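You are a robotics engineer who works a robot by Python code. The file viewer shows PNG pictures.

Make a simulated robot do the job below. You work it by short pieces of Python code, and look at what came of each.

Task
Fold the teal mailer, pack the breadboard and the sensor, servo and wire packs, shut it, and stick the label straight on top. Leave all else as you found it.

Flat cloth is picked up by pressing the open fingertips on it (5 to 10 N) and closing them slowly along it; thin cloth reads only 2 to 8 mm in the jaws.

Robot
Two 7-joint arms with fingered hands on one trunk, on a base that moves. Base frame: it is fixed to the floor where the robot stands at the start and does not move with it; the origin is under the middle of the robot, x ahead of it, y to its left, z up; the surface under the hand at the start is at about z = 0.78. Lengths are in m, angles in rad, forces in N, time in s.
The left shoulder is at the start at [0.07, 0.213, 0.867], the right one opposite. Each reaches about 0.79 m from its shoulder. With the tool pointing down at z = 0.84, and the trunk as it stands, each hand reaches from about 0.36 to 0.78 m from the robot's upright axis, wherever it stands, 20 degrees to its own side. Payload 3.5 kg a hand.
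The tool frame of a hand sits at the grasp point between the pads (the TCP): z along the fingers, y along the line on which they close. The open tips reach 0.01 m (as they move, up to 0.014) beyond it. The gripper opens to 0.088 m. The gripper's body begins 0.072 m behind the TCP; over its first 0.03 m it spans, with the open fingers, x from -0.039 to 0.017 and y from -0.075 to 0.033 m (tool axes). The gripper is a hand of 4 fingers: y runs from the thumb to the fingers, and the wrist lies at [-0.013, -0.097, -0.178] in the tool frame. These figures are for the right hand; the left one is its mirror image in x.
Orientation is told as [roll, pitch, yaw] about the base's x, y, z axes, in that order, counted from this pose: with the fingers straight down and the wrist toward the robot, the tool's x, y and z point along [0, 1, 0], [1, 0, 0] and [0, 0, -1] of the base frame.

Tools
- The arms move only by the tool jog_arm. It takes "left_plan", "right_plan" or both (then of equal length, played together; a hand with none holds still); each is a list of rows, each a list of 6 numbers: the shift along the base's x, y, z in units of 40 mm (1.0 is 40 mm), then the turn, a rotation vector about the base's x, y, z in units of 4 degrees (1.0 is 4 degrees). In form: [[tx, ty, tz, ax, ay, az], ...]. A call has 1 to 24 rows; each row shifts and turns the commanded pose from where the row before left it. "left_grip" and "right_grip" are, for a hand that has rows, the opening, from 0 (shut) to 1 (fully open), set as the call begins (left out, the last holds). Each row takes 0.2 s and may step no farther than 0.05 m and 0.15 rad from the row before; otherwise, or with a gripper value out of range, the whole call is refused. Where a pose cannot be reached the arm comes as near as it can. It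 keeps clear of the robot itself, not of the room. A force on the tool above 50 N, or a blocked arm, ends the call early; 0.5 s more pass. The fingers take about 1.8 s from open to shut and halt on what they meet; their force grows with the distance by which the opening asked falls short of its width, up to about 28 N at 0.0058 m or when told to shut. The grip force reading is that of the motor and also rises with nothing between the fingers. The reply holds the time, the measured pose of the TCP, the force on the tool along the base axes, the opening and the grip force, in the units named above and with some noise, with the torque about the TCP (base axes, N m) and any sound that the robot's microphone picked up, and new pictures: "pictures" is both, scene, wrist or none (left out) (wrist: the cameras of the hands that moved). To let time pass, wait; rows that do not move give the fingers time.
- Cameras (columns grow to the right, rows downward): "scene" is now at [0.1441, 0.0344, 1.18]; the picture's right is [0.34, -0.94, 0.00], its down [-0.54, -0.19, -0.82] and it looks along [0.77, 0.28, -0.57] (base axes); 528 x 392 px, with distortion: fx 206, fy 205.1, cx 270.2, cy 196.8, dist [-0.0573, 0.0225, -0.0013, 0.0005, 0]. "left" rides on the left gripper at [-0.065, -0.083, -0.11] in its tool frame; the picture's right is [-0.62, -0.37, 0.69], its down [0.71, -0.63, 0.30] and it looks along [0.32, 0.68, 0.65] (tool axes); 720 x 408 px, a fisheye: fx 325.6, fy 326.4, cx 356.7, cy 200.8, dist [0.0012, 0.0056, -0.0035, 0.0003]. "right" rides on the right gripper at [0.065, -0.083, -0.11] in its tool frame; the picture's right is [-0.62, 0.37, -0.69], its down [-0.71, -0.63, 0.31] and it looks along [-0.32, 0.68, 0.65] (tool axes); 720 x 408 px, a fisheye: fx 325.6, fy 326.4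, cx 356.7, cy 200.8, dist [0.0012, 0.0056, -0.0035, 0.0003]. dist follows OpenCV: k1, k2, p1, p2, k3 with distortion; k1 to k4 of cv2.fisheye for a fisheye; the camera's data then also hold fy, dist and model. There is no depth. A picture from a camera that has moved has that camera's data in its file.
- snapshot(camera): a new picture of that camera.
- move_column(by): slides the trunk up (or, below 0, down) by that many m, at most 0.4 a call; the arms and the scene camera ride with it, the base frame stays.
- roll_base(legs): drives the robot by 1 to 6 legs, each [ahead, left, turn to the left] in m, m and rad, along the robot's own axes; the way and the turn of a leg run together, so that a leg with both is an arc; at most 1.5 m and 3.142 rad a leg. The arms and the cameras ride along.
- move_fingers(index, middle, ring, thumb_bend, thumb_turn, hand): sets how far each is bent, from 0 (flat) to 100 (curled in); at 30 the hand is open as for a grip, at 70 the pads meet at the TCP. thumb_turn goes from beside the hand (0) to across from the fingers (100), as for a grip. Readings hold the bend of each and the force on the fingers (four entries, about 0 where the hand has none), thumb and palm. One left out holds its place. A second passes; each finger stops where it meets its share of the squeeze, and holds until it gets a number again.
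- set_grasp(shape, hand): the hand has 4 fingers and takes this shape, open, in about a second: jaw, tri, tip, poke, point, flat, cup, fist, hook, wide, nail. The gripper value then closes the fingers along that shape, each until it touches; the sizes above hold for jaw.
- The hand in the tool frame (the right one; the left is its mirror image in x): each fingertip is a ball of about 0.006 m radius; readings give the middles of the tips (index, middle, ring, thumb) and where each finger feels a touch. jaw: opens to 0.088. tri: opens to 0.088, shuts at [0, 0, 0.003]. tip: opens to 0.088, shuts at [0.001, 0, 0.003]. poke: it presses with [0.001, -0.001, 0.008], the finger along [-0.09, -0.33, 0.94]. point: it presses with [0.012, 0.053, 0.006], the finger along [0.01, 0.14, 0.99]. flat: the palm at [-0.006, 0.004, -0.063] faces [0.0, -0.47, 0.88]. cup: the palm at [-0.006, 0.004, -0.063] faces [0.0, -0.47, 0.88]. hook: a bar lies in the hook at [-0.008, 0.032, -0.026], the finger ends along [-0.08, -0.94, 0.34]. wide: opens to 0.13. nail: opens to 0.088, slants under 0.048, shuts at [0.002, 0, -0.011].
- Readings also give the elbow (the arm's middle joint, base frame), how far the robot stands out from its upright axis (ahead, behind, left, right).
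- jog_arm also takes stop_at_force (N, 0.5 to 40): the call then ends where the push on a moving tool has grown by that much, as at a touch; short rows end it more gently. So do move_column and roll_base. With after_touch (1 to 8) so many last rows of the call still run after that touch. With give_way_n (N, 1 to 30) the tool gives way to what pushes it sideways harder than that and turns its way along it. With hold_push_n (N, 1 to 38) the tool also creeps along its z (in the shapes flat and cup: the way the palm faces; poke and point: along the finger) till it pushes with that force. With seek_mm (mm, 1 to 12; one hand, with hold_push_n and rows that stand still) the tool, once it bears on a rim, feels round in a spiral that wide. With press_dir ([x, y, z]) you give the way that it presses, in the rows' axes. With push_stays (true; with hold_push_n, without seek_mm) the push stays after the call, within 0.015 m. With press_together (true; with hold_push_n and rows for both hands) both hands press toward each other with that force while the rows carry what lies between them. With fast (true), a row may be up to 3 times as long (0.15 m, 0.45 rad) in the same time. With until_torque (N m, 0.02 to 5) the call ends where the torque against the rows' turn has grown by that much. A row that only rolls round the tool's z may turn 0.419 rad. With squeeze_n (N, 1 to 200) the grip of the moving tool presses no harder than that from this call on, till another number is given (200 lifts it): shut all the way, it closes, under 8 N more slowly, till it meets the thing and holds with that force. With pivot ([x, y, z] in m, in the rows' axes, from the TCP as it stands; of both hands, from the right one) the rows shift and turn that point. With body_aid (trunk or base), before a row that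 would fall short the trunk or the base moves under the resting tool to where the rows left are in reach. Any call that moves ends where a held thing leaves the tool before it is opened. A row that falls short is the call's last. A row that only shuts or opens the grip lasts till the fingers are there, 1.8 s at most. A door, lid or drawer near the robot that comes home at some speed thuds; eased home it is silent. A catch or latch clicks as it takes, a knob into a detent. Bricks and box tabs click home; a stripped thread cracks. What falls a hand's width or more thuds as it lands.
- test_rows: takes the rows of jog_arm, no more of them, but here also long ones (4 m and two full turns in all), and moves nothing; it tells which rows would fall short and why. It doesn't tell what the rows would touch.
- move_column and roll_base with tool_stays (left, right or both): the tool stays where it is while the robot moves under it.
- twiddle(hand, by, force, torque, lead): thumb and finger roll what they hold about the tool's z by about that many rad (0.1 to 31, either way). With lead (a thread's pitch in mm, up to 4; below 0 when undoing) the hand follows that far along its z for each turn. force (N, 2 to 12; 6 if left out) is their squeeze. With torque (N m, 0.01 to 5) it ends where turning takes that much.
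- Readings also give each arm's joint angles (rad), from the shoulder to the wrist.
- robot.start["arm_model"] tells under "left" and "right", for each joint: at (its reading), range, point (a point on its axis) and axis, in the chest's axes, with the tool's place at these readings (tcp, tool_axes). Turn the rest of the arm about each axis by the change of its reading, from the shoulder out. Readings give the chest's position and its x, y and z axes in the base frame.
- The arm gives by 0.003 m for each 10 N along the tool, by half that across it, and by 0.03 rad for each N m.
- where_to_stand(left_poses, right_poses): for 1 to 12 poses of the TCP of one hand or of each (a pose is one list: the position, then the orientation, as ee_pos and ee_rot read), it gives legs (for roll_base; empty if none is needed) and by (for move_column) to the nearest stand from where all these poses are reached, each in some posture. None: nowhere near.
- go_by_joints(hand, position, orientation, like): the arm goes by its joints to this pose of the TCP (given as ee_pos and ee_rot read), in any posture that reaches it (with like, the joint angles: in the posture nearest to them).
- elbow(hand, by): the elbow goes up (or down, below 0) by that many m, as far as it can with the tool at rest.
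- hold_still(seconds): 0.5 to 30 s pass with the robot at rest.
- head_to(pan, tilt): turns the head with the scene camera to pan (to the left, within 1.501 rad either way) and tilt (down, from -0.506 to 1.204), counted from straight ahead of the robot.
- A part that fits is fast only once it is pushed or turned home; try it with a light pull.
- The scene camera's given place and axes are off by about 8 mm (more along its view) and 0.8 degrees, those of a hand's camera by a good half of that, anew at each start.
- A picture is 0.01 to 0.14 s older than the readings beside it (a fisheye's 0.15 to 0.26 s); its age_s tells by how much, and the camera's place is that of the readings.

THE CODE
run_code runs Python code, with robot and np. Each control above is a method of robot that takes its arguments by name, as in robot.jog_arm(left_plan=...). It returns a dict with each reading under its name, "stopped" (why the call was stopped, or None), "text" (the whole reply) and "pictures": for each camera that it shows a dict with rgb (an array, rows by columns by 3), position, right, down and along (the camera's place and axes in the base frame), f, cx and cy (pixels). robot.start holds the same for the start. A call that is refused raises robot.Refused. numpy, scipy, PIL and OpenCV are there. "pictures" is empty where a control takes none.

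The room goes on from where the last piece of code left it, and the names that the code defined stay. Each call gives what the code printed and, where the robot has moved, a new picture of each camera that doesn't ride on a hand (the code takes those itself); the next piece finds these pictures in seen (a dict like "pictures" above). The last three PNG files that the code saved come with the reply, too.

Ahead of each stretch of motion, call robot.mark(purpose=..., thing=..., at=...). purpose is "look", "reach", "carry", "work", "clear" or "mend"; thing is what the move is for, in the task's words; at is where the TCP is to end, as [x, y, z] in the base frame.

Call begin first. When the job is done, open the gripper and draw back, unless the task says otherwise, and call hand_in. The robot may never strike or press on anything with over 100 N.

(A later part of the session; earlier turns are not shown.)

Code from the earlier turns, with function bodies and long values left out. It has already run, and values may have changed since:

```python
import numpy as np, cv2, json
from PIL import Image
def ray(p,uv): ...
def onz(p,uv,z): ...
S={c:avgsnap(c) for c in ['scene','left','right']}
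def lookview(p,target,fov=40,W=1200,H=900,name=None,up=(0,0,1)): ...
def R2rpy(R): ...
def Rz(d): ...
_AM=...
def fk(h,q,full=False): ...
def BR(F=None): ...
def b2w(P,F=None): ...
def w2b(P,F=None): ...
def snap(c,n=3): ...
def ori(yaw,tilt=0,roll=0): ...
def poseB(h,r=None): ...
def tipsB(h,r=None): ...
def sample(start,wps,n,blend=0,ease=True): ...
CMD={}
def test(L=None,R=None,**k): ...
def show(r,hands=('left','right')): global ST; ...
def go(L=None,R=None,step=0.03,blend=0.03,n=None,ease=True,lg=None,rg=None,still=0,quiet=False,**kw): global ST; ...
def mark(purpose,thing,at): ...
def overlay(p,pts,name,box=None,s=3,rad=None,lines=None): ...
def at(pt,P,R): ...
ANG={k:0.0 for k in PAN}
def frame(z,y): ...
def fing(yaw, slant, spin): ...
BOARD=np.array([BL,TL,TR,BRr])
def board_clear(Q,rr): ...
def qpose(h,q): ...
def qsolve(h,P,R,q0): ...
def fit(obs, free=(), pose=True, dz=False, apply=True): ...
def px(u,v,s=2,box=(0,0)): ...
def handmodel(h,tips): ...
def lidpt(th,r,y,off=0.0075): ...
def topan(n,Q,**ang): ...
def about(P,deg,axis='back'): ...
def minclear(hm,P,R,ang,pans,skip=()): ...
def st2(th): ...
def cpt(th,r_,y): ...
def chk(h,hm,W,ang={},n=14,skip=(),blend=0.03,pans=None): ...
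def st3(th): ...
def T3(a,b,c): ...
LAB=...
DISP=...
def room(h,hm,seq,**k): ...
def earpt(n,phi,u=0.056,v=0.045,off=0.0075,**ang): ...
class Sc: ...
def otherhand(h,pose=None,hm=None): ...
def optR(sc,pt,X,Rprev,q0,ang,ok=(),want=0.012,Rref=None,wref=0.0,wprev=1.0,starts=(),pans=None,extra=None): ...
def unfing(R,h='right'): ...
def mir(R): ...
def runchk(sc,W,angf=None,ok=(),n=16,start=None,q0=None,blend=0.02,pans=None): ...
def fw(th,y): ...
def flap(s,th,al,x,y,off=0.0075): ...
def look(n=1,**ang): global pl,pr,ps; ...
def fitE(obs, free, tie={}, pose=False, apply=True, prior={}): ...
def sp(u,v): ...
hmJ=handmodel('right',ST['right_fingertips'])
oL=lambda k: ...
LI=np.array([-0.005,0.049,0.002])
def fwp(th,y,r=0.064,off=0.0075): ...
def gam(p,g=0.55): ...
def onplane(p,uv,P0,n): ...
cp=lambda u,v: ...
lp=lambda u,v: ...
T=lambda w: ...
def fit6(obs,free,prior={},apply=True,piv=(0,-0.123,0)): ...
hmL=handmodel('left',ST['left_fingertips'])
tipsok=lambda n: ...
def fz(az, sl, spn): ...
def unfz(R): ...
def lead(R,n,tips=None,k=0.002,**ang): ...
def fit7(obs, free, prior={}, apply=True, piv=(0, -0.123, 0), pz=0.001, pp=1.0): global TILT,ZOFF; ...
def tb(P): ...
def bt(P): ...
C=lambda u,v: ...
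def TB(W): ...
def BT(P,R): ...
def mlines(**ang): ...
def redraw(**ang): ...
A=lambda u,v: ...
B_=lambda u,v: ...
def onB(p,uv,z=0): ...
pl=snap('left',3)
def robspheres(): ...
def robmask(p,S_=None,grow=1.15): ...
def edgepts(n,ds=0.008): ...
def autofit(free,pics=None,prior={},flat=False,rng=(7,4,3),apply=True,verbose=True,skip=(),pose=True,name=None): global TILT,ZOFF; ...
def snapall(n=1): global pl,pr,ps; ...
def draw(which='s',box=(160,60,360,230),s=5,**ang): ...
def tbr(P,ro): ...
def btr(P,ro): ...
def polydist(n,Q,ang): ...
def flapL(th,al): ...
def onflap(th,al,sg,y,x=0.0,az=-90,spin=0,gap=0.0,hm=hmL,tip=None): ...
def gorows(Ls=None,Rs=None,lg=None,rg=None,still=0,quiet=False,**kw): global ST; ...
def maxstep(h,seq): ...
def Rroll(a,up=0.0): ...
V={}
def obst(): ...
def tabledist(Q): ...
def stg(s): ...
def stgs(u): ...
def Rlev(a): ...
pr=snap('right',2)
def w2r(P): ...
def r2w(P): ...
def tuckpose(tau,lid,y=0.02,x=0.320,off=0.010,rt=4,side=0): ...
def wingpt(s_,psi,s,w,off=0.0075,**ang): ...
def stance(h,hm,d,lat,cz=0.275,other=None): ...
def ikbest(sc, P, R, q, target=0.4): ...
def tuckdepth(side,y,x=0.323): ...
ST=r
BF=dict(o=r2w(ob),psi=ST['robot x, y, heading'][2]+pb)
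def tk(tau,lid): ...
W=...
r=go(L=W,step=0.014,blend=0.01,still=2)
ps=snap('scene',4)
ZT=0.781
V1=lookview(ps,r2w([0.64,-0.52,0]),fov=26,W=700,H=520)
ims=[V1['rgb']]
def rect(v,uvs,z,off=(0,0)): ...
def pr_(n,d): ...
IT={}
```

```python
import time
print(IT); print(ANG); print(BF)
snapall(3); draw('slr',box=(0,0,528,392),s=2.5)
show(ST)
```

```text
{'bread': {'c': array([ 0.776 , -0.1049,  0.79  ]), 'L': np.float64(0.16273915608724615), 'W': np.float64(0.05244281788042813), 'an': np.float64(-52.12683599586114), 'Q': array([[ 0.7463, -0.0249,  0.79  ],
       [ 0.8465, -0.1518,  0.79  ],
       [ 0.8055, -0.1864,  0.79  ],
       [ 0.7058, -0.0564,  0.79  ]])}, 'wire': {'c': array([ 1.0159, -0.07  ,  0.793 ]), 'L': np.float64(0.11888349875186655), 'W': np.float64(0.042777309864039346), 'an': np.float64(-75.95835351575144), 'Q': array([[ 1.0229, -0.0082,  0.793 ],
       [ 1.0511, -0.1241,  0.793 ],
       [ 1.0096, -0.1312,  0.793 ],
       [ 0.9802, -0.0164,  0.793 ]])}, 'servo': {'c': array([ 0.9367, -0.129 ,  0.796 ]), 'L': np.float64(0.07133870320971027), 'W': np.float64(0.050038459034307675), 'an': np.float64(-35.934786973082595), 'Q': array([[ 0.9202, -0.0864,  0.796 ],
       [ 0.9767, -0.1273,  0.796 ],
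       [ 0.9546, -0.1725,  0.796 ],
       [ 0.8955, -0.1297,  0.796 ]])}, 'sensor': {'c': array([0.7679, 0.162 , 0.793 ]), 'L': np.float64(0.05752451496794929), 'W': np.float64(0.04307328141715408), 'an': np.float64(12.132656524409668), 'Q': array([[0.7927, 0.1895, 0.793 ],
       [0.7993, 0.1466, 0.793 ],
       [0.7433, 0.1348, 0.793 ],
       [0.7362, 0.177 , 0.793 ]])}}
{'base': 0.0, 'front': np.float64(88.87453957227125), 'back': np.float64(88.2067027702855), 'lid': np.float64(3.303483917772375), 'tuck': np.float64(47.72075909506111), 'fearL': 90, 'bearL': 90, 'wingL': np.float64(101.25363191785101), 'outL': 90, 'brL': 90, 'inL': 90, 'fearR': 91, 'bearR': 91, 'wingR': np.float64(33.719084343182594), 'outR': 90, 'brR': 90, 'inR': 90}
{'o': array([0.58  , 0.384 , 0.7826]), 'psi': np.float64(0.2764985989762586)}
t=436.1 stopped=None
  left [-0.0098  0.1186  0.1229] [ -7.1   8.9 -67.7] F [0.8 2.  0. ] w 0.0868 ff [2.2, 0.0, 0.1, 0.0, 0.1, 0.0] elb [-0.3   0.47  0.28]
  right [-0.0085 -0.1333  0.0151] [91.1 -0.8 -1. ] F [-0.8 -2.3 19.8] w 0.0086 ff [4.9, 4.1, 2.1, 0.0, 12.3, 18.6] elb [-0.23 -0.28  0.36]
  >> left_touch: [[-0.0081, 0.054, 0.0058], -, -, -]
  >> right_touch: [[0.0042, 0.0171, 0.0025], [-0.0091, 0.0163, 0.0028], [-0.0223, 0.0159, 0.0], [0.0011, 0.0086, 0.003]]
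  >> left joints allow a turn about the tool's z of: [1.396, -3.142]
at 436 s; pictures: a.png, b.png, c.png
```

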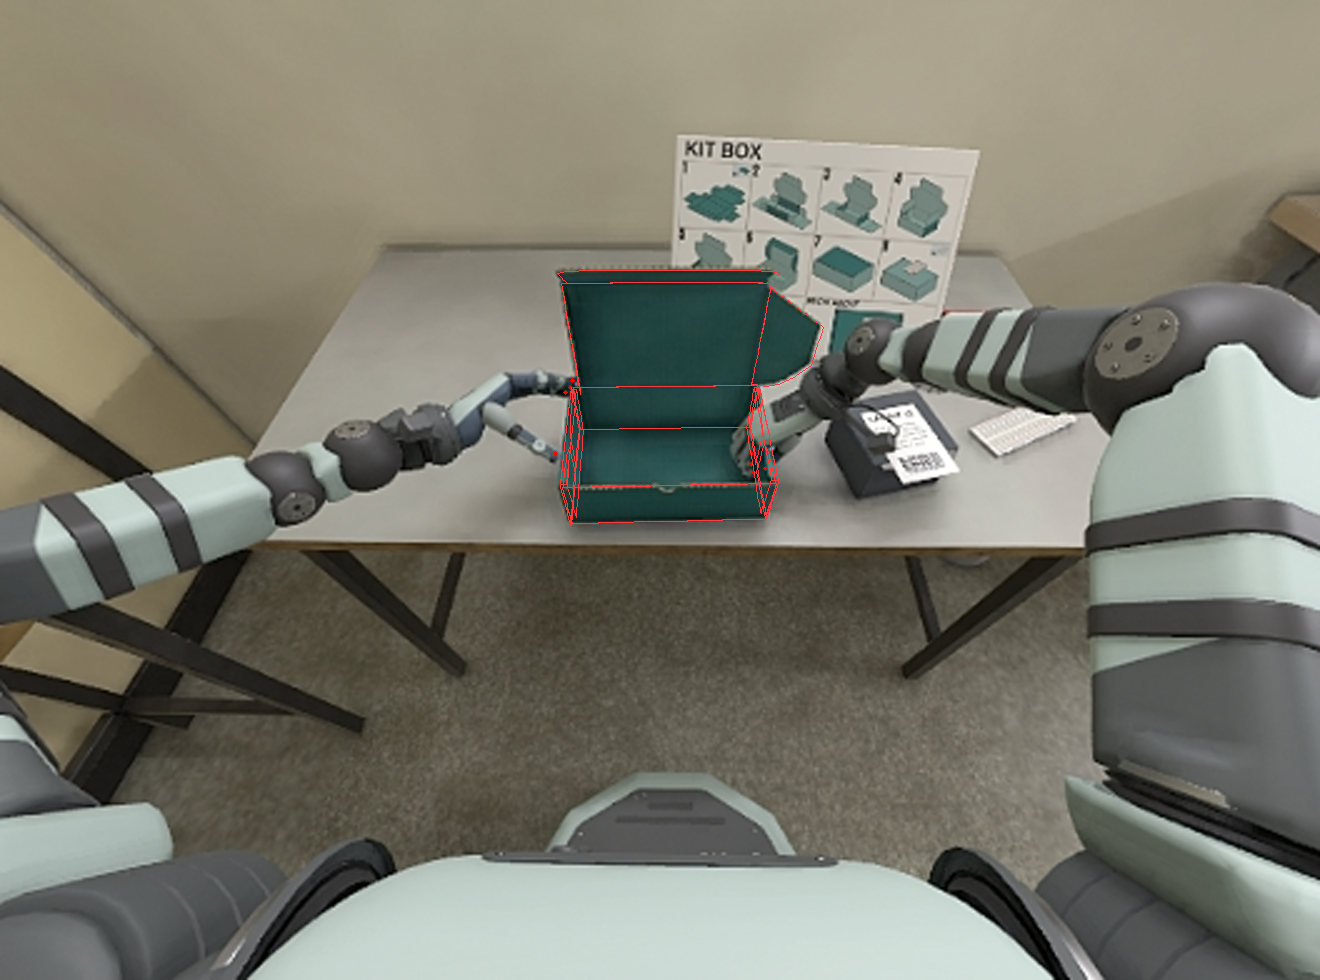

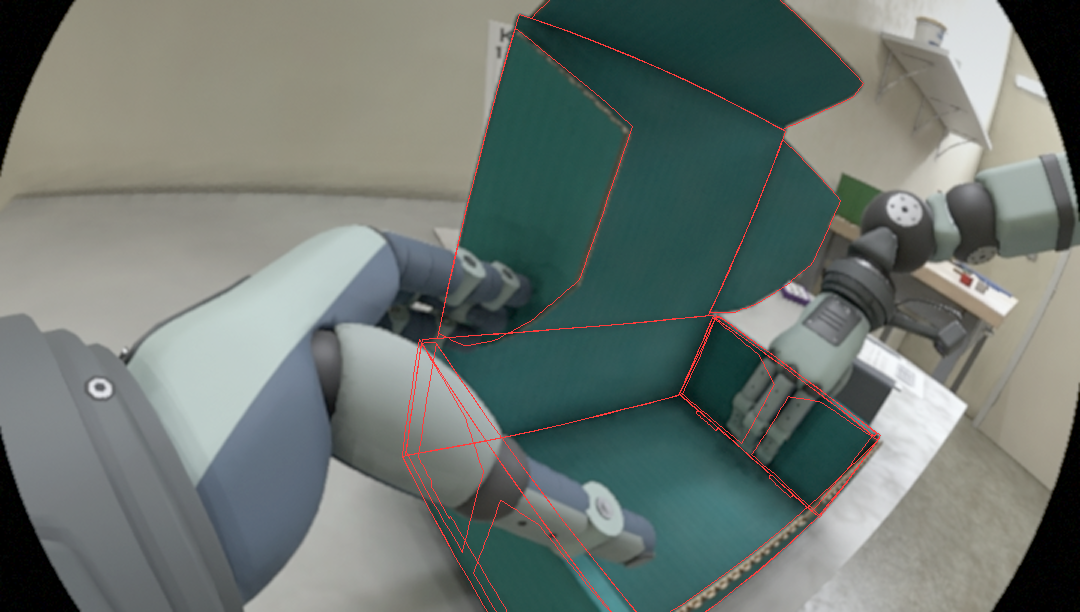

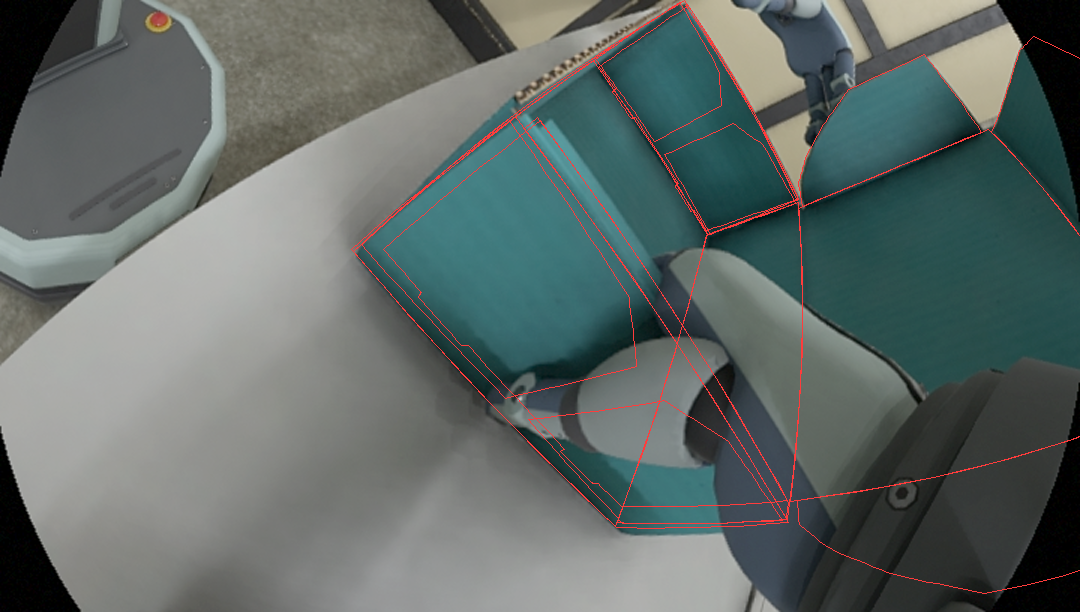

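```python
psiB=np.degrees(BF['psi']); print('psiB',psiB,'heading',np.degrees(ST['robot x, y, heading'][2]))
def gpose(k,z=0.010,flip=0):
    c=w2b(IT[k]['c']); c[2]=z; yaw=IT[k]['an']+90-psiB+flip
    return c,ori(yaw),yaw
for k in IT: print(k,gpose(k)[0].round(3),round(gpose(k)[2],1))
def stanceR(h,hm,dx,dy,dth,cz=0.275):
    sc=Sc(h,hm); x,y,hd=ST['robot x, y, heading']; c=w2b(r2w([dx,dy,cz+0.0])); sc.c=c; sc.Rc=Rz(np.degrees(hd)-psiB+dth); return sc
qR=np.array(ST['right_joint angles'])
poses={k:gpose(k)[:2] for k in IT}
poses['pB']=(np.array([0.015,0,0.012]),ori(0)); poses['pB2']=(np.array([0.0,0,0.13]),ori(0))
poses['pS']=(np.array([-0.03,0.05,0.012]),ori(90)); poses['pV']=(np.array([-0.035,-0.04,0.012]),ori(0))
t0=time.time()
for dx,dy,dth in [(0.18,-0.17,0),(0.15,-0.15,0),(0.12,-0.15,0),(0.17,-0.10,0),(0.17,-0.05,-15),(0.17,-0.10,-15),(0.15,-0.15,-15),(0.17,0,-25),(0.12,-0.2,0),(0.15,-0.2,10)]:
    sc=stanceR('right',hmJ,dx,dy,dth); out=[]
    for k,(P,R) in poses.items():
        q,e=ikbest(sc,P,R,qR); mg=np.minimum(q-_AM['right']['rng'][:,0],_AM['right']['rng'][:,1]-q)
        out.append('%s %.3f/%.2f(%d) e%.2f'%(k,e,mg.min(),mg.argmin()+1,q[3]))
    print((dx,dy,dth),' | '.join(out))
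print(_AM['right']['rng'],time.time()-t0)
```

```text
psiB 15.842202762619884 heading 12.662367272391194
bread [ 0.055 -0.524  0.01 ] 22.0
wire [ 0.295 -0.556  0.01 ] -1.8
servo [ 0.203 -0.591  0.01 ] 38.2
sensor [ 0.12  -0.265  0.01 ] 86.3
(0.18, -0.17, 0) bread 0.000/0.43(1) e2.00 | wire 0.000/0.76(4) e0.79 | servo 0.000/0.91(4) e0.94 | sensor 0.000/0.62(2) e1.53 | pB 0.025/0.02(2) e1.51 | pB2 0.018/0.02(2) e1.59 | pS 0.000/0.12(2) e1.54 | pV 0.019/0.02(2) e1.82
(0.15, -0.15, 0) bread 0.000/0.51(1) e1.85 | wire 0.008/0.32(4) e0.35 | servo 0.000/0.43(4) e0.46 | sensor 0.000/0.64(2) e1.37 | pB 0.007/0.02(2) e1.43 | pB2 0.001/0.02(2) e1.51 | pS 0.000/0.25(2) e1.49 | pV 0.000/0.02(2) e1.78
(0.12, -0.15, 0) bread 0.000/0.60(1) e1.73 | wire 0.035/0.32(4) e0.35 | servo 0.020/0.34(4) e0.37 | sensor 0.000/0.63(2) e1.17 | pB 0.001/0.02(2) e1.27 | pB2 0.000/0.02(2) e1.41 | pS 0.000/0.25(2) e1.34 | pV 0.000/0.02(2) e1.72
(0.17, -0.1, 0) bread 0.000/0.42(1) e1.80 | wire 0.006/0.27(4) e0.31 | servo 0.001/0.16(4) e0.20 | sensor 0.000/0.74(2) e1.48 | pB 0.000/0.02(2) e1.77 | pB2 0.000/0.12(2) e1.86 | pS 0.000/0.40(2) e1.75 | pV 0.000/0.02(2) e2.07
(0.17, -0.05, -15) bread 0.000/0.82(1) e1.44 | wire 0.070/0.03(4) e0.07 | servo 0.069/0.03(4) e0.07 | sensor 0.000/0.53(2) e1.07 | pB 0.000/0.02(2) e1.70 | pB2 0.000/0.02(2) e1.87 | pS 0.000/0.25(2) e1.65 | pV 0.000/0.02(2) e2.04
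(0.17, -0.1, -15) bread 0.000/0.77(1) e1.59 | wire 0.053/0.04(4) e0.07 | servo 0.044/0.03(4) e0.07 | sensor 0.000/0.44(2) e1.11 | pB 0.022/0.02(2) e1.54 | pB2 0.016/0.02(2) e1.64 | pS 0.000/0.12(2) e1.47 | pV 0.010/0.02(2) e1.85
(0.15, -0.15, -15) bread 0.000/0.80(1) e1.63 | wire 0.057/0.05(4) e0.09 | servo 0.038/0.03(4) e0.07 | sensor 0.000/0.40(2) e0.96 | pB 0.051/0.02(2) e1.36 | pB2 0.051/0.02(2) e1.53 | pS 0.035/0.02(2) e1.26 | pV 0.032/0.02(2) e1.64
(0.17, 0, -25) bread 0.000/0.88(2) e1.01 | wire 0.123/0.03(4) e0.07 | servo 0.123/0.03(4) e0.07 | sensor 0.000/0.35(2) e0.55 | pB 0.000/0.02(2) e1.73 | pB2 0.000/0.12(2) e1.84 | pS 0.000/0.25(2) e1.55 | pV 0.000/0.12(2) e2.04
(0.12, -0.2, 0) bread 0.000/0.62(1) e1.83 | wire 0.023/0.32(4) e0.35 | servo 0.000/0.28(4) e0.32 | sensor 0.000/0.53(2) e1.14 | pB 0.029/0.02(2) e1.14 | pB2 0.032/0.02(2) e1.31 | pS 0.000/0.02(2) e1.15 | pV 0.015/0.02(2) e1.49
(0.15, -0.2, 10) bread 0.000/0.41(1) e2.05 | wire 0.000/0.86(4) e0.90 | servo 0.000/0.94(1) e1.05 | sensor 0.000/0.75(2) e1.56 | pB 0.005/0.02(2) e1.35 | pB2 0.001/0.02(2) e1.43 | pS 0.000/0.25(2) e1.49 | pV 0.000/0.02(2) e1.71
[[-1.1519  2.9671]
 [-0.4014  2.5656]
 [-2.5656  2.5656]
 [ 0.0349  2.5133]
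 [-1.4661  1.4661]
 [-2.0071  2.0071]
 [-3.002   3.002 ]] 8.36190128326416
at 436 s; pictures: none, as the robot has not moved
```

```python
poses.pop('pB2'); poses.pop('sensor'); poses.pop('pS')
t0=time.time()
for dx,dy,dth,cz in [(0.15,-0.15,15,0.275),(0.15,-0.12,20,0.275),(0.15,-0.12,12,0.275),(0.17,-0.10,12,0.275),(0.17,-0.13,20,0.275),(0.13,-0.15,25,0.275),(0.13,-0.10,25,0.275),(0.17,-0.08,20,0.275),(0.15,-0.12,20,0.22),(0.15,-0.12,20,0.33),(0.12,-0.12,30,0.275)]:
    sc=stanceR('right',hmJ,dx,dy,dth,cz); out=[]
    for k,(P,R) in poses.items():
        q,e=ikbest(sc,P,R,qR); mg=np.minimum(q-_AM['right']['rng'][:,0],_AM['right']['rng'][:,1]-q)
        out.append('%s %.3f/%.2f(%d) e%.2f'%(k,e,mg.min(),mg.argmin()+1,q[3]))
    print((dx,dy,dth,cz),' | '.join(out))
print(time.time()-t0)
```

```text
(0.15, -0.15, 15, 0.275) bread 0.000/0.43(1) e1.95 | wire 0.000/0.84(4) e0.87 | servo 0.000/0.87(4) e0.91 | pB 0.000/0.12(2) e1.76 | pV 0.000/0.12(2) e2.05
(0.15, -0.12, 20, 0.275) bread 0.000/0.41(1) e1.87 | wire 0.000/0.82(4) e0.86 | servo 0.000/0.77(4) e0.80 | pB 0.000/0.25(2) e1.98 | pV 0.000/0.12(2) e2.26
(0.15, -0.12, 12, 0.275) bread 0.000/0.45(1) e1.85 | wire 0.000/0.62(4) e0.66 | servo 0.000/0.61(4) e0.65 | pB 0.000/0.12(2) e1.84 | pV 0.000/0.12(2) e2.13
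(0.17, -0.1, 12, 0.275) bread 0.000/0.43(1) e1.85 | wire 0.000/0.75(4) e0.78 | servo 0.000/0.67(4) e0.71 | pB 0.000/0.12(2) e1.98 | pV 0.000/0.12(2) e2.25
(0.17, -0.13, 20, 0.275) bread 0.000/0.42(1) e1.96 | wire 0.000/0.83(1) e1.06 | servo 0.000/0.62(1) e1.01 | pB 0.000/0.12(2) e2.00 | pV 0.000/0.12(2) e2.25
(0.13, -0.15, 25, 0.275) bread 0.000/0.41(1) e1.90 | wire 0.000/0.85(4) e0.88 | servo 0.000/0.71(1) e0.87 | pB 0.000/0.25(2) e1.90 | pV 0.000/0.25(2) e2.17
(0.13, -0.1, 25, 0.275) bread 0.000/0.42(1) e1.72 | wire 0.000/0.57(4) e0.61 | servo 0.000/0.40(4) e0.43 | pB 0.000/0.25(2) e2.11 | pV 0.000/0.12(2) e2.37
(0.17, -0.08, 20, 0.275) bread 0.000/0.41(1) e1.78 | wire 0.000/0.80(4) e0.84 | servo 0.000/0.64(4) e0.67 | pB 0.000/0.25(2) e2.18 | pV 0.000/0.03(2) e2.44
(0.15, -0.12, 20, 0.22) bread 0.000/0.41(1) e1.89 | wire 0.000/0.79(1) e0.91 | servo 0.000/0.66(1) e0.83 | pB 0.000/0.25(2) e2.03 | pV 0.000/0.13(2) e2.31
(0.15, -0.12, 20, 0.33) bread 0.000/0.42(1) e1.81 | wire 0.000/0.69(4) e0.73 | servo 0.000/0.61(4) e0.64 | pB 0.000/0.12(2) e1.91 | pV 0.000/0.12(2) e2.16
(0.12, -0.12, 30, 0.275) bread 0.000/0.40(1) e1.75 | wire 0.000/0.66(4) e0.70 | servo 0.000/0.53(4) e0.57 | pB 0.000/0.26(2) e2.10 | pV 0.000/0.12(2) e2.36
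3.3940372467041016
at 436 s; pictures: none, as the robot has not moved
```

```python
def wp(P,R): return [float(x) for x in np.r_[b2w(P),R2rpy(BR()@R)]]
PS=[wp(*gpose(k)[:2]) for k in IT]+[wp(np.array([0.022,0,0.012]),ori(0)),wp(np.array([0.0,0,0.12]),ori(0)),wp(np.array([-0.035,0.0,0.012]),ori(90)),wp(np.array([0.022,0.05,0.025]),ori(0))]
r=robot.where_to_stand(right_poses=PS); print(r['text'])
for dx,dy,dth,cz in [(0.13,-0.15,25,0.275),(0.14,-0.16,20,0.275),(0.12,-0.16,30,0.275),(0.12,-0.18,25,0.275)]:
    sc=stanceR('right',hmJ,dx,dy,dth,cz); out=[]
    for k,(P,R) in {**poses,'pV':(np.array([0.022,0.06,0.025]),ori(0)),'sens':gpose('sensor')[:2],'pS':(np.array([-0.035,0.0,0.012]),ori(90))}.items():
        q,e=ikbest(sc,P,R,qR); mg=np.minimum(q-_AM['right']['rng'][:,0],_AM['right']['rng'][:,1]-q); pts=fk('right',q,True)[2]
        out.append('%s %.3f/%.2f(%d) e%.2f'%(k,e,mg.min(),mg.argmin()+1,q[3]))
        if k in('pB','pV'): out.append('elb %s wr %s'%(pts[3].round(2),pts[5].round(2)))
    print((dx,dy,dth,cz),' | '.join(out))
```

```text
legs: [[0.225, -0.15, 0.0], [0.0, 0.0, 0.524]]
by: 0.0
(0.13, -0.15, 25, 0.275) bread 0.000/0.41(1) e1.90 | wire 0.000/0.85(4) e0.88 | servo 0.000/0.71(1) e0.87 | pB 0.000/0.25(2) e1.90 | elb [ 0.32 -0.15  0.14] wr [ 0.37 -0.01 -0.08] | pV 0.000/0.12(2) e1.64 | elb [ 0.31 -0.11  0.13] wr [ 0.4   0.04 -0.07] | sens 0.000/0.61(1) e1.71 | pS 0.000/0.45(4) e2.06
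(0.14, -0.16, 20, 0.275) bread 0.000/0.41(1) e1.96 | wire 0.000/0.89(4) e0.92 | servo 0.000/0.79(1) e0.96 | pB 0.000/0.12(2) e1.80 | elb [ 0.31 -0.11  0.13] wr [ 0.37  0.03 -0.08] | pV 0.000/0.02(2) e1.49 | elb [ 0.31 -0.08  0.11] wr [ 0.39  0.09 -0.07] | sens 0.000/0.70(1) e1.69 | pS 0.000/0.44(2) e1.98
(0.12, -0.16, 30, 0.275) bread 0.000/0.41(1) e1.90 | wire 0.000/0.84(1) e0.90 | servo 0.000/0.62(1) e0.82 | pB 0.000/0.25(2) e1.94 | elb [ 0.31 -0.15  0.15] wr [ 0.38 -0.04 -0.08] | pV 0.000/0.25(2) e1.65 | elb [ 0.33 -0.15  0.12] wr [ 0.42  0.01 -0.07] | sens 0.000/0.54(1) e1.73 | pS 0.000/0.43(4) e2.08
(0.12, -0.18, 25, 0.275) bread 0.000/0.42(1) e1.96 | wire 0.000/0.87(4) e0.90 | servo 0.000/0.69(1) e0.96 | pB 0.000/0.25(2) e1.73 | elb [ 0.33 -0.15  0.11] wr [ 0.39  0.01 -0.08] | pV 0.000/0.12(2) e1.42 | elb [ 0.33 -0.11  0.1 ] wr [ 0.42  0.06 -0.07] | sens 0.000/0.68(1) e1.67 | pS 0.000/0.50(2) e1.94
at 436 s; pictures: scene
```

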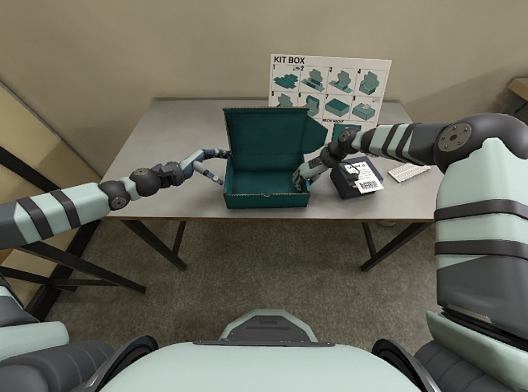

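```python
PL0,RL0=poseB('left'); print(unfz(RL0))
WLp=[(PL0+[0.0,0.05,0.004],RL0),(PL0+[-0.005,0.115,0.02],RL0)]
sc=Sc('left',hmL); runchk(sc,WLp,lambda P,R:{'wingL':50},n=8)
hm70=handmodel('right',[[0.005,0.041,0.003],[-0.009,0.041,0.004],[-0.023,0.041,0.001],[0,-0.041,0.002]])
PR0,RR0=poseB('right'); cB,RB,yB=gpose('bread')
WR=[(PR0+[0,0,0.085],RR0),(np.array([-0.02,-0.21,0.135]),ori(80)),(np.array([0.02,-0.40,0.13]),ori(45)),(cB+[0,0,0.06],RB)]
sc=Sc('right',hm70); q=runchk(sc,WR,n=24,blend=0.03)
W2=[(cB,RB)]; q=runchk(sc,W2,n=4,start=WR[-1],q0=q)
W3=[(cB+[0,0,0.10],RB),(np.array([-0.03,-0.25,0.135]),ori(8)),(np.array([-0.03,-0.08,0.12]),ori(0)),(np.array([0.015,0,0.10]),ori(0)),(np.array([0.022,0,0.012]),ori(0))]
hm54=handmodel('right',[[0.005,0.033,0.004],[-0.009,0.033,0.004],[-0.023,0.033,0.001],[0,-0.033,0.003]])
sc=Sc('right',hm54); q=runchk(sc,W3,lambda P,R:{'wingL':50},n=24,start=W2[-1],q0=q); print(q.round(2))
test(R=WR)
```

```text
[-93.  22.  80.]
left worst (-7.0, 'wingL', 'mid') | clr [-7.0, -6.2, -6.1, 6.1, 21.6, 37.4, 50.5, 59.7] | jm 0.68 err 0.0
right worst (6.1, 'wingR', 'wrist') | clr [6.8, 6.4, 6.1, 6.1, 10.0, 12.8, 15.3, 15.9, 17.1, 25.8, 43.3, 43.3, 43.4, 43.3, 43.3, 44.9, 49.7, 59.9, 74.9, 86.3, 78.7, 72.0, 66.2, 61.3] | jm 0.03 err 0.011
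right worst (1.3, 'table', 'midtip') | clr [49.4, 31.3, 13.2, 1.3] | jm 0.03 err 0.018
right worst (-34.7, 'tuck', 'arm') | clr [18.3, 38.5, 61.7, 87.8, 102.6, 105.4, 83.5, 56.8, 39.2, 39.0, 41.4, 44.1, 43.0, 26.3, 18.3, 14.1, 8.9, 21.8, 8.1, -6.9, -34.7, -20.5, -10.4, -14.7] | jm 0.02 err 0.127
[ 1.58 -0.38 -1.73  0.05 -1.24 -0.1   2.  ]
17 rows: right hand would fall short: row 17 (row 17: the arm is stretched; short by 0.017 m and 0.052 rad; no clear posture reaches the last pose from here; it does with the base 0.1 m ahead and 0.0 to the left; it does with the tool turned by [-0.07, -0.524, 0.0] rad about the base axes; with body_aid the robot looks for a place from which the rows are in reach)
right fingertips at the last pose, as now bent (base frame): [[0.789, -0.089, 0.84], [0.797, -0.1, 0.839], [0.805, -0.112, 0.842], [0.778, -0.103, 0.841]]
at 436 s; pictures: scene
```

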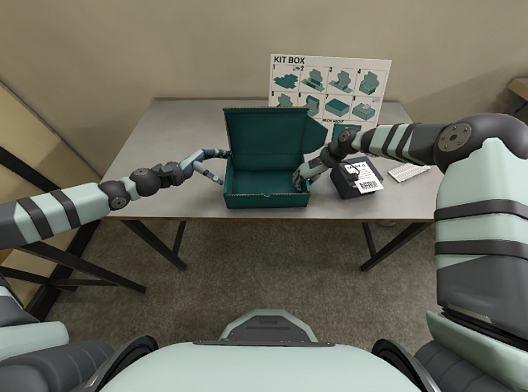

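```python
WR=[(PR0+[-0.008,0,0.09],RR0),(np.array([-0.03,-0.21,0.14]),ori(80)),(np.array([0.0,-0.38,0.135]),ori(45)),(np.array([0.02,-0.47,0.10]),ori(28))]
sc=Sc('right',hm70); q=runchk(sc,WR,n=24,blend=0.03); print(q.round(2))
sc2=stanceR('right',hm70,0.14,-0.15,28); q2,e=ikbest(sc2,*WR[-1],q); print(q2.round(2),e)
sc3=stanceR('left',hmL,0.14,-0.15,28); q3,e=ikbest(sc3,*WLp[-1],np.array(ST['left_joint angles'])); print(q3.round(2),e)
mark('clear','teal mailer',WLp[-1][0])
r=go(L=WLp,n=7)
```

```text
right worst (7.2, 'brR', 'palm') | clr [7.2, 8.3, 9.0, 9.9, 14.2, 18.7, 23.0, 25.1, 25.2, 26.9, 31.2, 49.2, 48.3, 48.1, 48.2, 48.0, 48.0, 46.1, 45.3, 50.4, 59.3, 69.6, 79.8, 89.1] | jm 0.58 err 0.0
[ 2.16  0.76  0.12  0.96 -0.15 -0.83 -1.09]
[ 2.71  0.44 -1.47  2.21 -1.06 -0.2  -1.15] 8.549418623493622e-05
[ 1.66  0.96  1.06  1.36 -0.25 -0.99 -0.43] 2.5101681119824945e-05
t=438.8 stopped=None
  left [-0.0156  0.2317  0.1363] [ -7.8   8.7 -67.8] F [-0.2 -0.2 -0.4] w 0.0853 ff [0.0, 0.0, 0.0, 0.0, 0.0, 0.0] elb [-0.36  0.5   0.28]
  >> right_touch: [[0.005, 0.0173, 0.0026], [-0.0093, 0.017, 0.0026], [-0.0214, 0.0155, 0.0002], [0.0007, 0.0073, 0.0022]]
  >> left joints allow a turn about the tool's z of: [1.047, -2.618]
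at 439 s; pictures: scene
```

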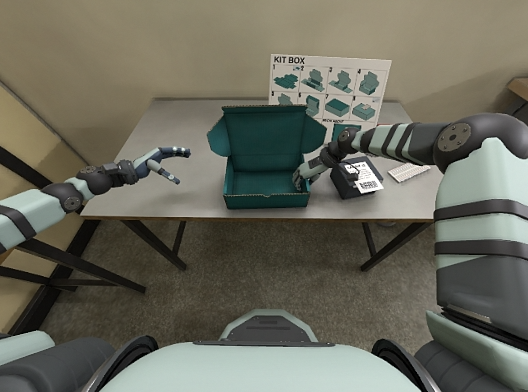

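```python
CMD.pop('right',None); PR0,RR0=poseB('right')
pre=[(PR0+[0,0,z],RR0) for z in (0.002,0.005,0.010)]
WR=[(PR0+[-0.008,0,0.096],RR0),(np.array([-0.03,-0.21,0.146]),ori(80)),(np.array([0.0,-0.38,0.14]),ori(45)),(np.array([0.02,-0.47,0.106]),ori(28))]
Rs=pre+sample(pre[-1],WR,18,0.03)
print(maxstep('right',Rs))
mark('reach','breadboard',WR[-1][0])
r=gorows(Rs=Rs,rg=0.8,squeeze_n=200)
snapall(2); draw('slr',box=(0,0,528,392),s=2.5,wingL=50)
```

```text
(np.float64(0.03), np.float64(0.108))
t=444.0 stopped=None
  right [ 0.019  -0.4715  0.0962] [27.8 -0.4  0.6] F [0.  0.4 0.1] w 0.0689 ff [0.1, 0.0, 0.1, 0.0, 0.0, 0.0] elb [-0.31 -0.41  0.37]
  >> right joints allow a turn about the tool's z of: [2.094, -0.349]
at 444 s; pictures: scene, a.png, b.png, c.png
```

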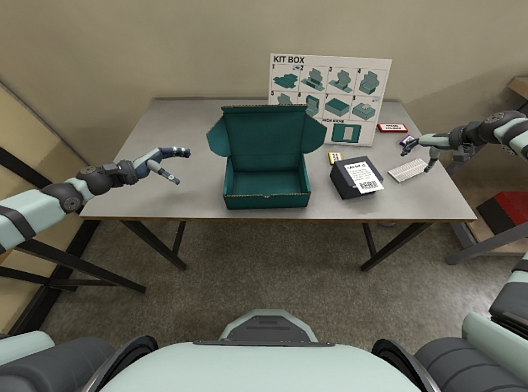

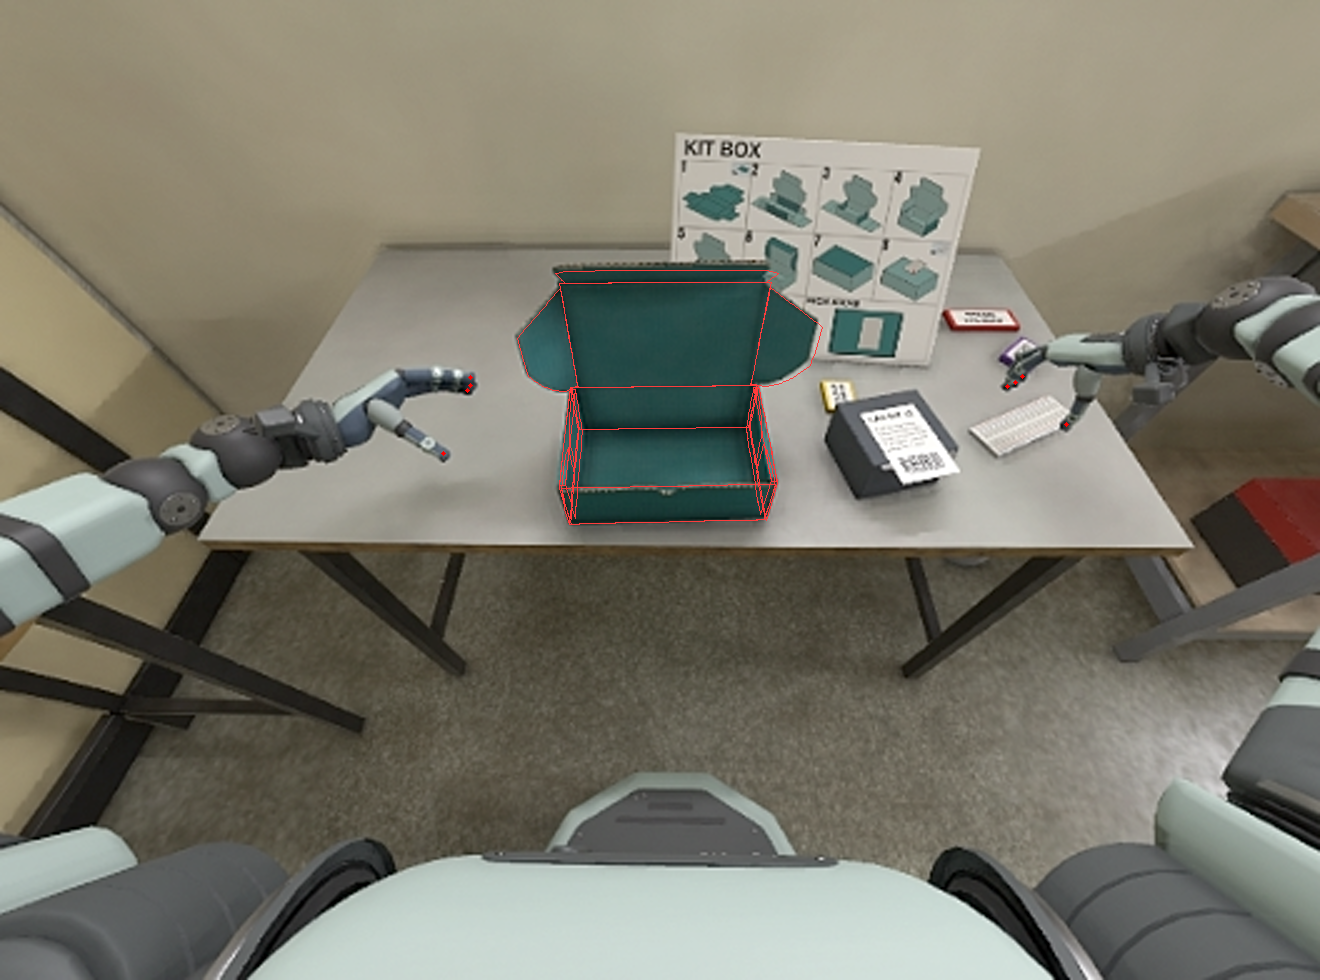

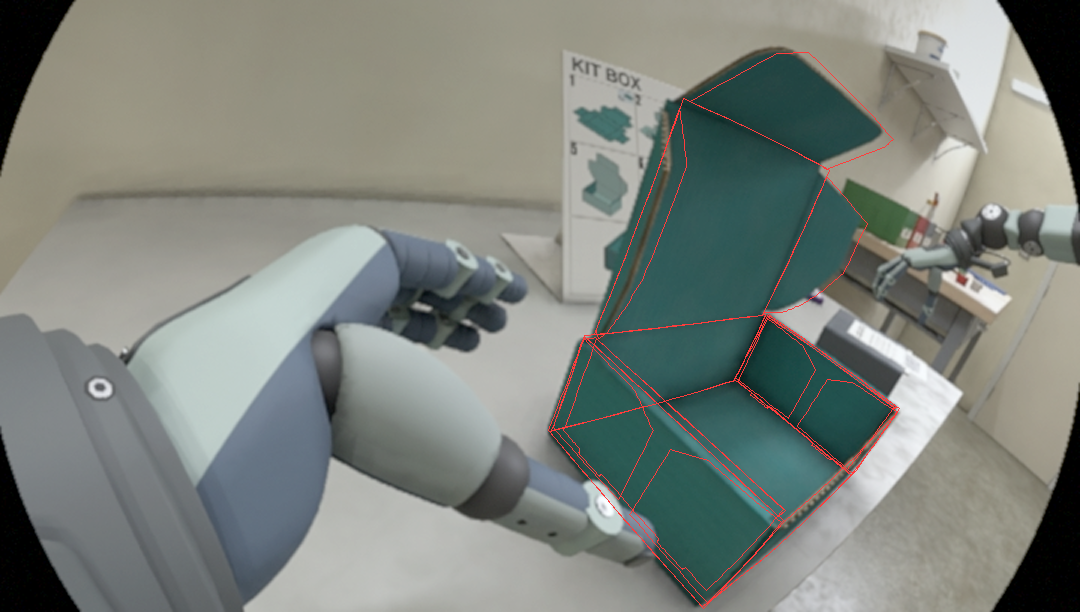

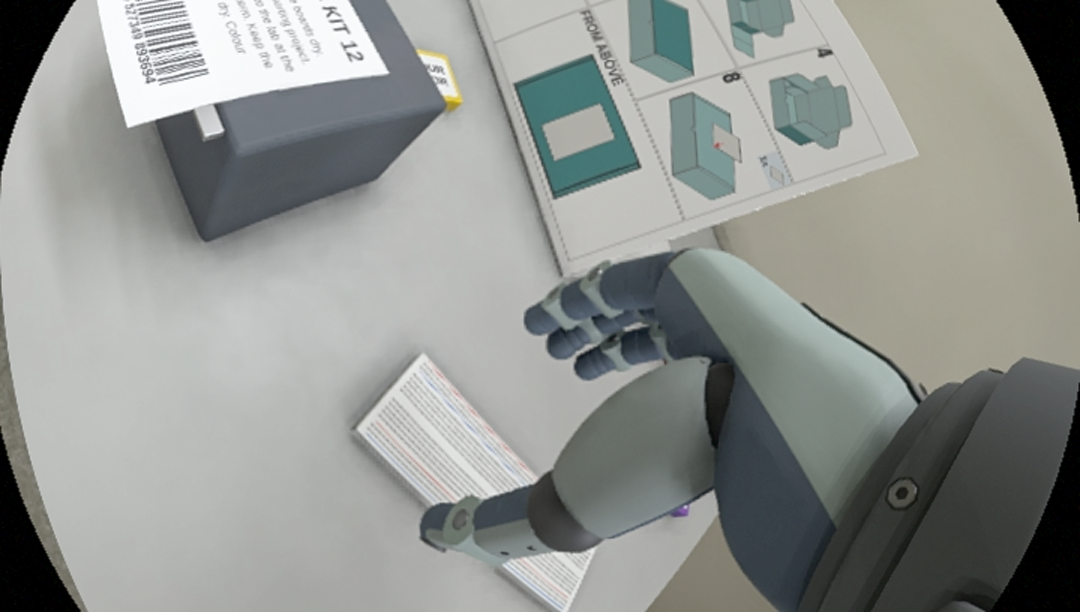

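```python
snapall(5); ps444,pl444,pr444=ps,pl,pr
ANG['wingL']=50
SK=('brR','inR','fearR','bearR','brL','inL','fearL','bearL')
autofit(['front','back','lid','tuck','wingL','wingR'],prior={'back':(88,2),'front':(89,1.5)},skip=SK,flat=True)
print(BF, w2r(BF['o']))
Bd=BOARD; print(w2r(Bd))
c=Bd[0]*0+ (Bd.mean(0))
tg=onplane(pr,[px(600,110,1.5)],Bd[0],np.cross(Bd[1]-Bd[0],Bd[3]-Bd[0])) if 0 else None
v=ray(pr,px(640,110,1.5))[0]; lookview(gam(pr,0.9),pr['position']+v*0.3,fov=45,W=1100,H=1100,name='a.png')
overlay(gam(pr,1.0),[*IT['bread']['Q'],*LAB,*DISP],'b.png',s=2)
overlay(gam(ps,1.0),[q for k in IT for q in IT[k]['Q']],'c.png',box=(310,100,450,210),s=9)
```

```text
shift [ 0.0014 -0.0006] turn 0.10 roll 0.01 pitch -0.00 z -0.0012 {'front': 89.0, 'back': 88.1, 'lid': 1.4, 'tuck': 47.6, 'wingL': 51.3, 'wingR': 33.2} n [231, 217, 0] med 0.24
{'o': array([0.5815, 0.3837, 0.7826]), 'psi': np.float64(0.2783140702181259)} [0.5556 0.0105 0.0016]
[[ 0.8058  0.0133  0.0021]
 [ 0.9582  0.0004  0.2605]
 [ 0.9164 -0.4116  0.2654]
 [ 0.7815 -0.4057 -0.0048]]
at 444 s; pictures: a.png, b.png, c.png
```

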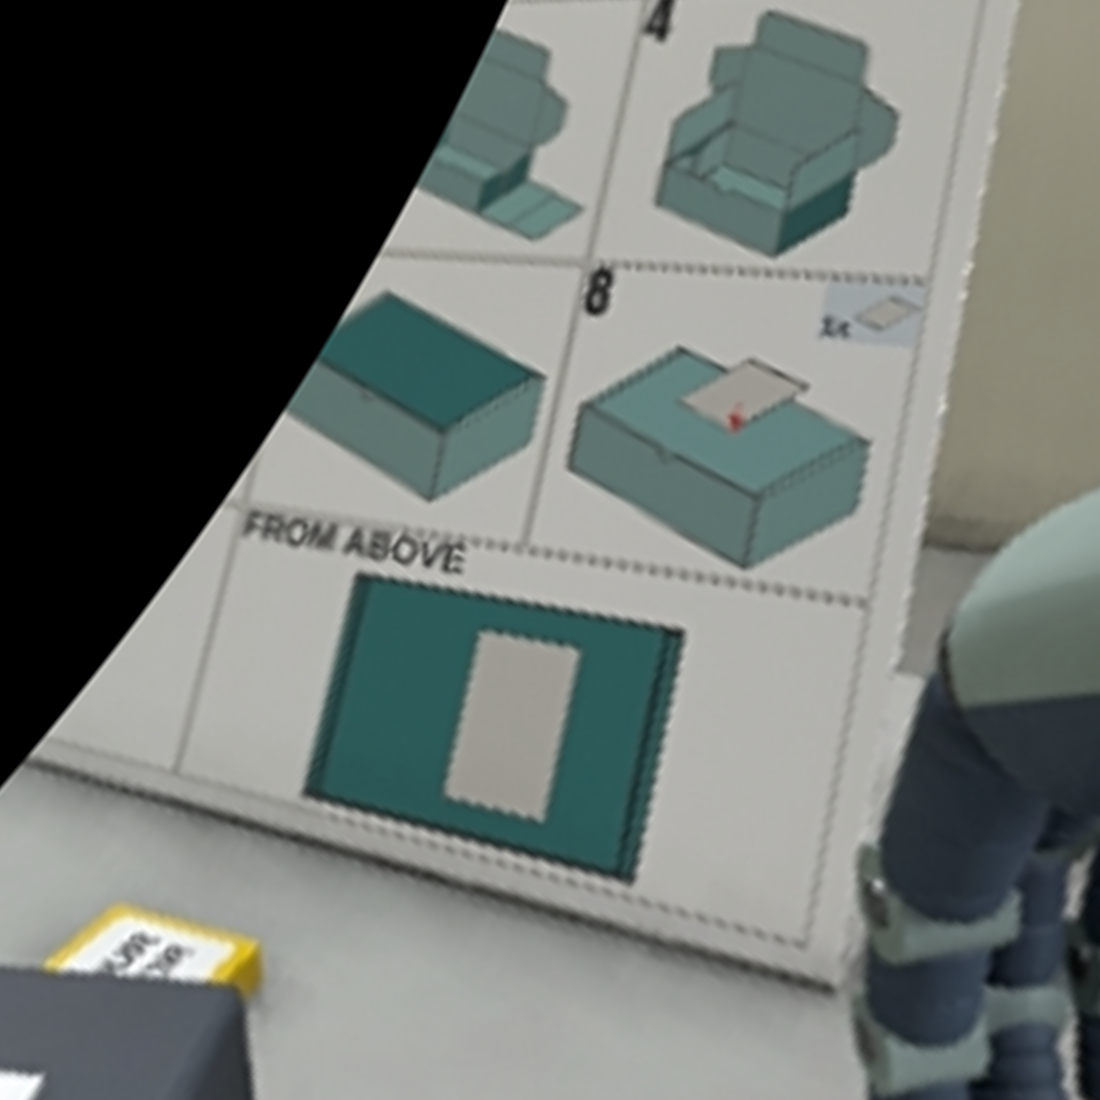

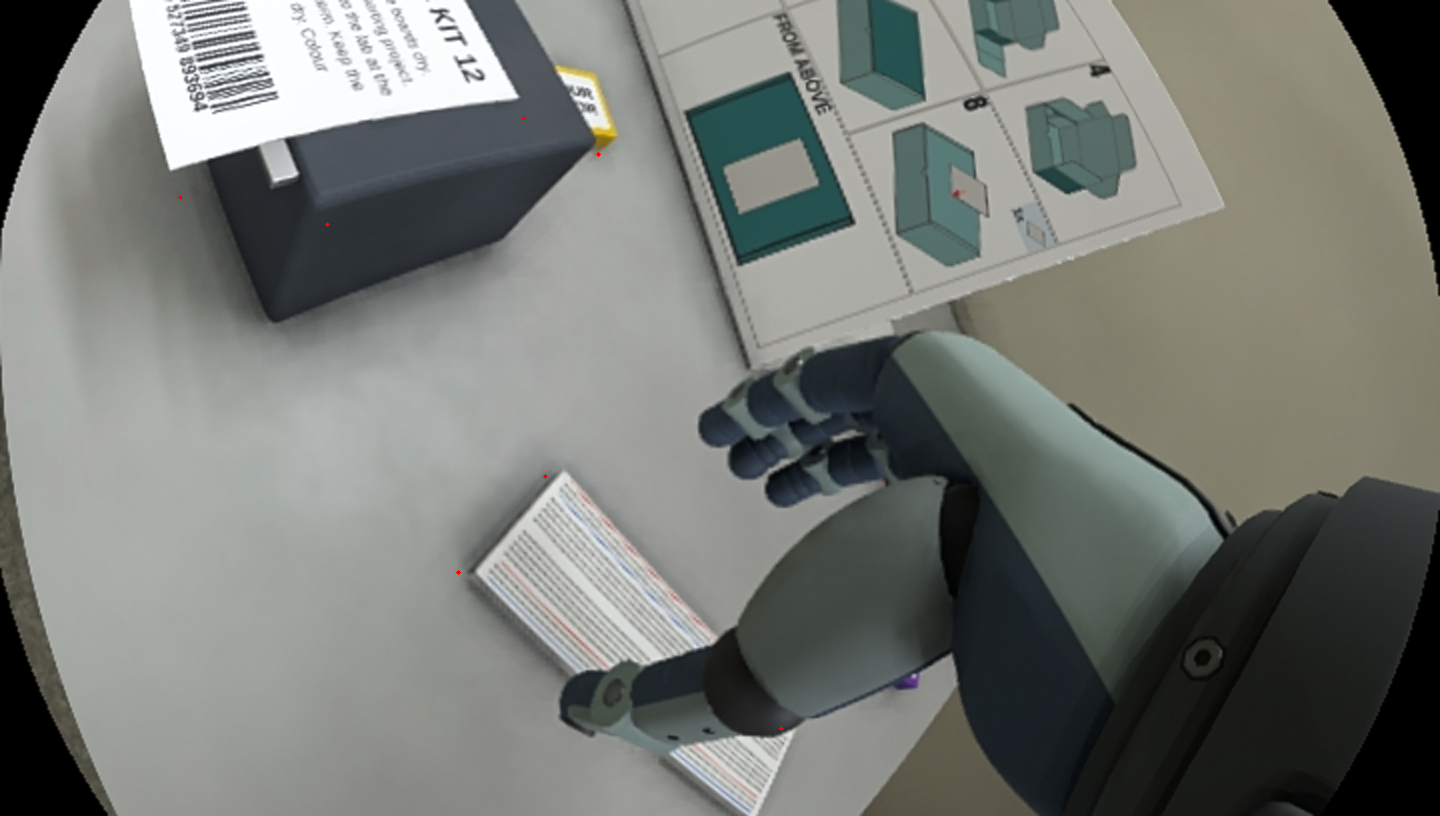

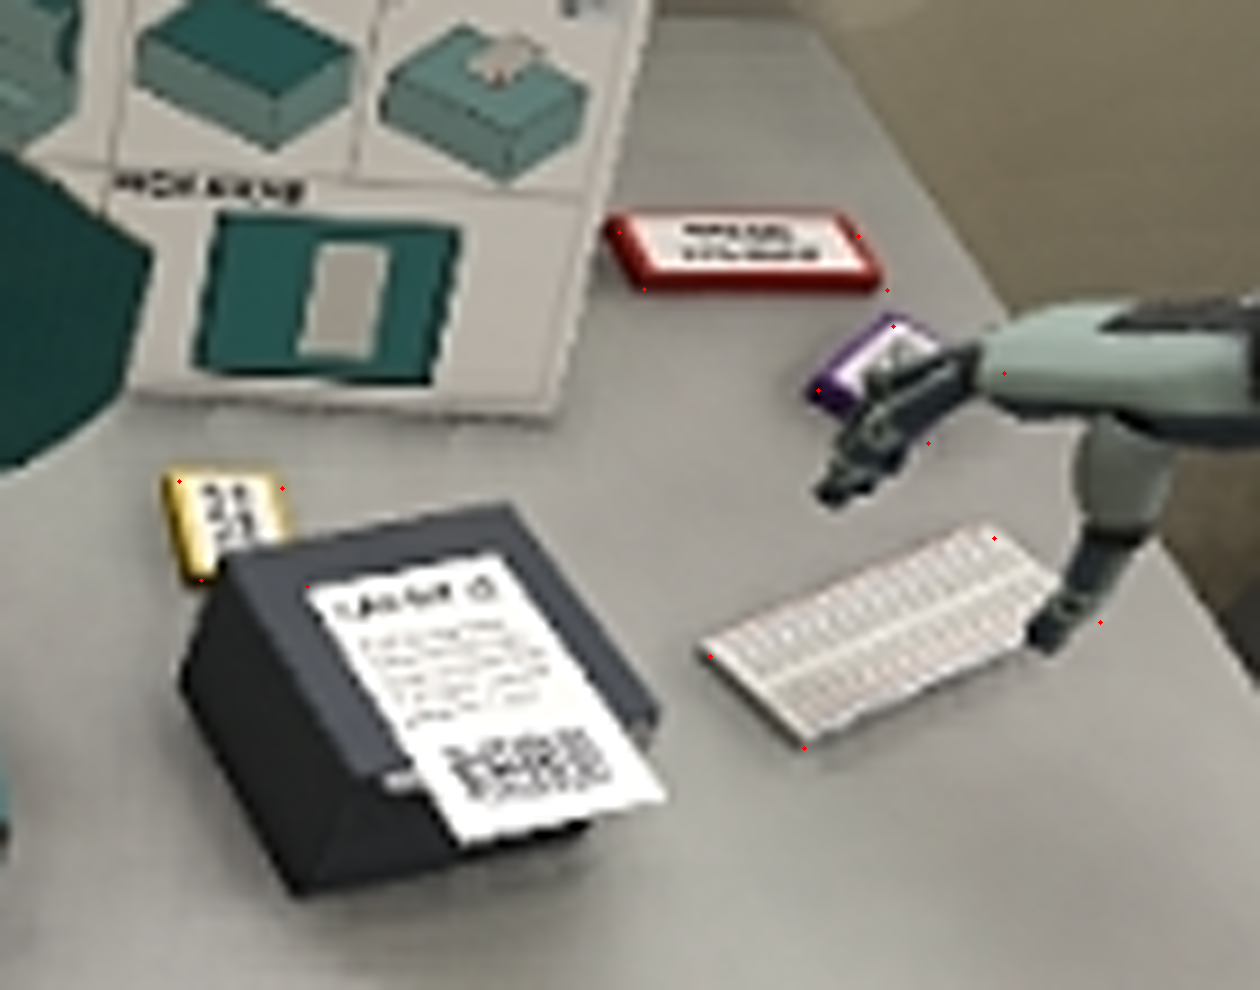

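```python
def leg(dx,dy,deg):
    t=np.radians(deg)
    if abs(t)<1e-6: return [dx,dy,0.]
    c=1/np.tan(t/2); return [float(t/2*(c*dx+dy)),float(t/2*(-dx+c*dy)),float(t)]
HOME=list(ST['robot x, y, heading'])
mark('reach','breadboard',poseB('right')[0])
r=robot.roll_base(legs=[leg(0.14,-0.15,28)],tool_stays='both'); CMD.clear(); show(r)
print(r['robot x, y, heading'],r['right_joint angles'],r['left_joint angles'])
mark('look','breadboard and packs',poseB('right')[0])
r=robot.head_to(pan=-0.68,tilt=0.9); show(r)
snapall(4); draw('slr',box=(0,0,528,392),s=2.5)
```

```text
t=448.8 stopped=None
  left [-0.0152  0.2276  0.137 ] [ -8.2   8.4 -67.7] F [-0.4  0.1  0.2] w 0.0853 ff [0.0, 0.0, 0.1, 0.0, 0.0, 0.0] elb [-0.37  0.37  0.28]
  right [ 0.0124 -0.4747  0.0959] [27.3 -0.6  0.6] F [ 0.3  0.4 -0.2] w 0.0689 ff [0.1, 0.0, 0.0, 0.0, 0.0, 0.0] elb [-0.17 -0.43  0.52]
[0.2102, 0.132, 0.707] [2.965, 0.476, -1.408, 2.225, -0.766, -0.258, -1.203] [1.677, 0.951, 1.031, 1.381, -0.264, -0.988, -0.424]
t=450.3 stopped=None
  left [-0.015   0.2277  0.1367] [ -8.2   8.4 -67.7] F [-0.8  0.   1.2] w 0.0853 ff [0.0, 0.0, 0.0, 0.0, 0.0, 0.0] elb [-0.37  0.37  0.28]
  right [ 0.0128 -0.4746  0.0959] [27.3 -0.6  0.6] F [ 0.6  0.6 -0.2] w 0.0689 ff [0.1, 0.0, 0.0, 0.1, 0.1, 0.1] elb [-0.17 -0.43  0.52]
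at 450 s; pictures: scene, a.png, b.png, c.png
```

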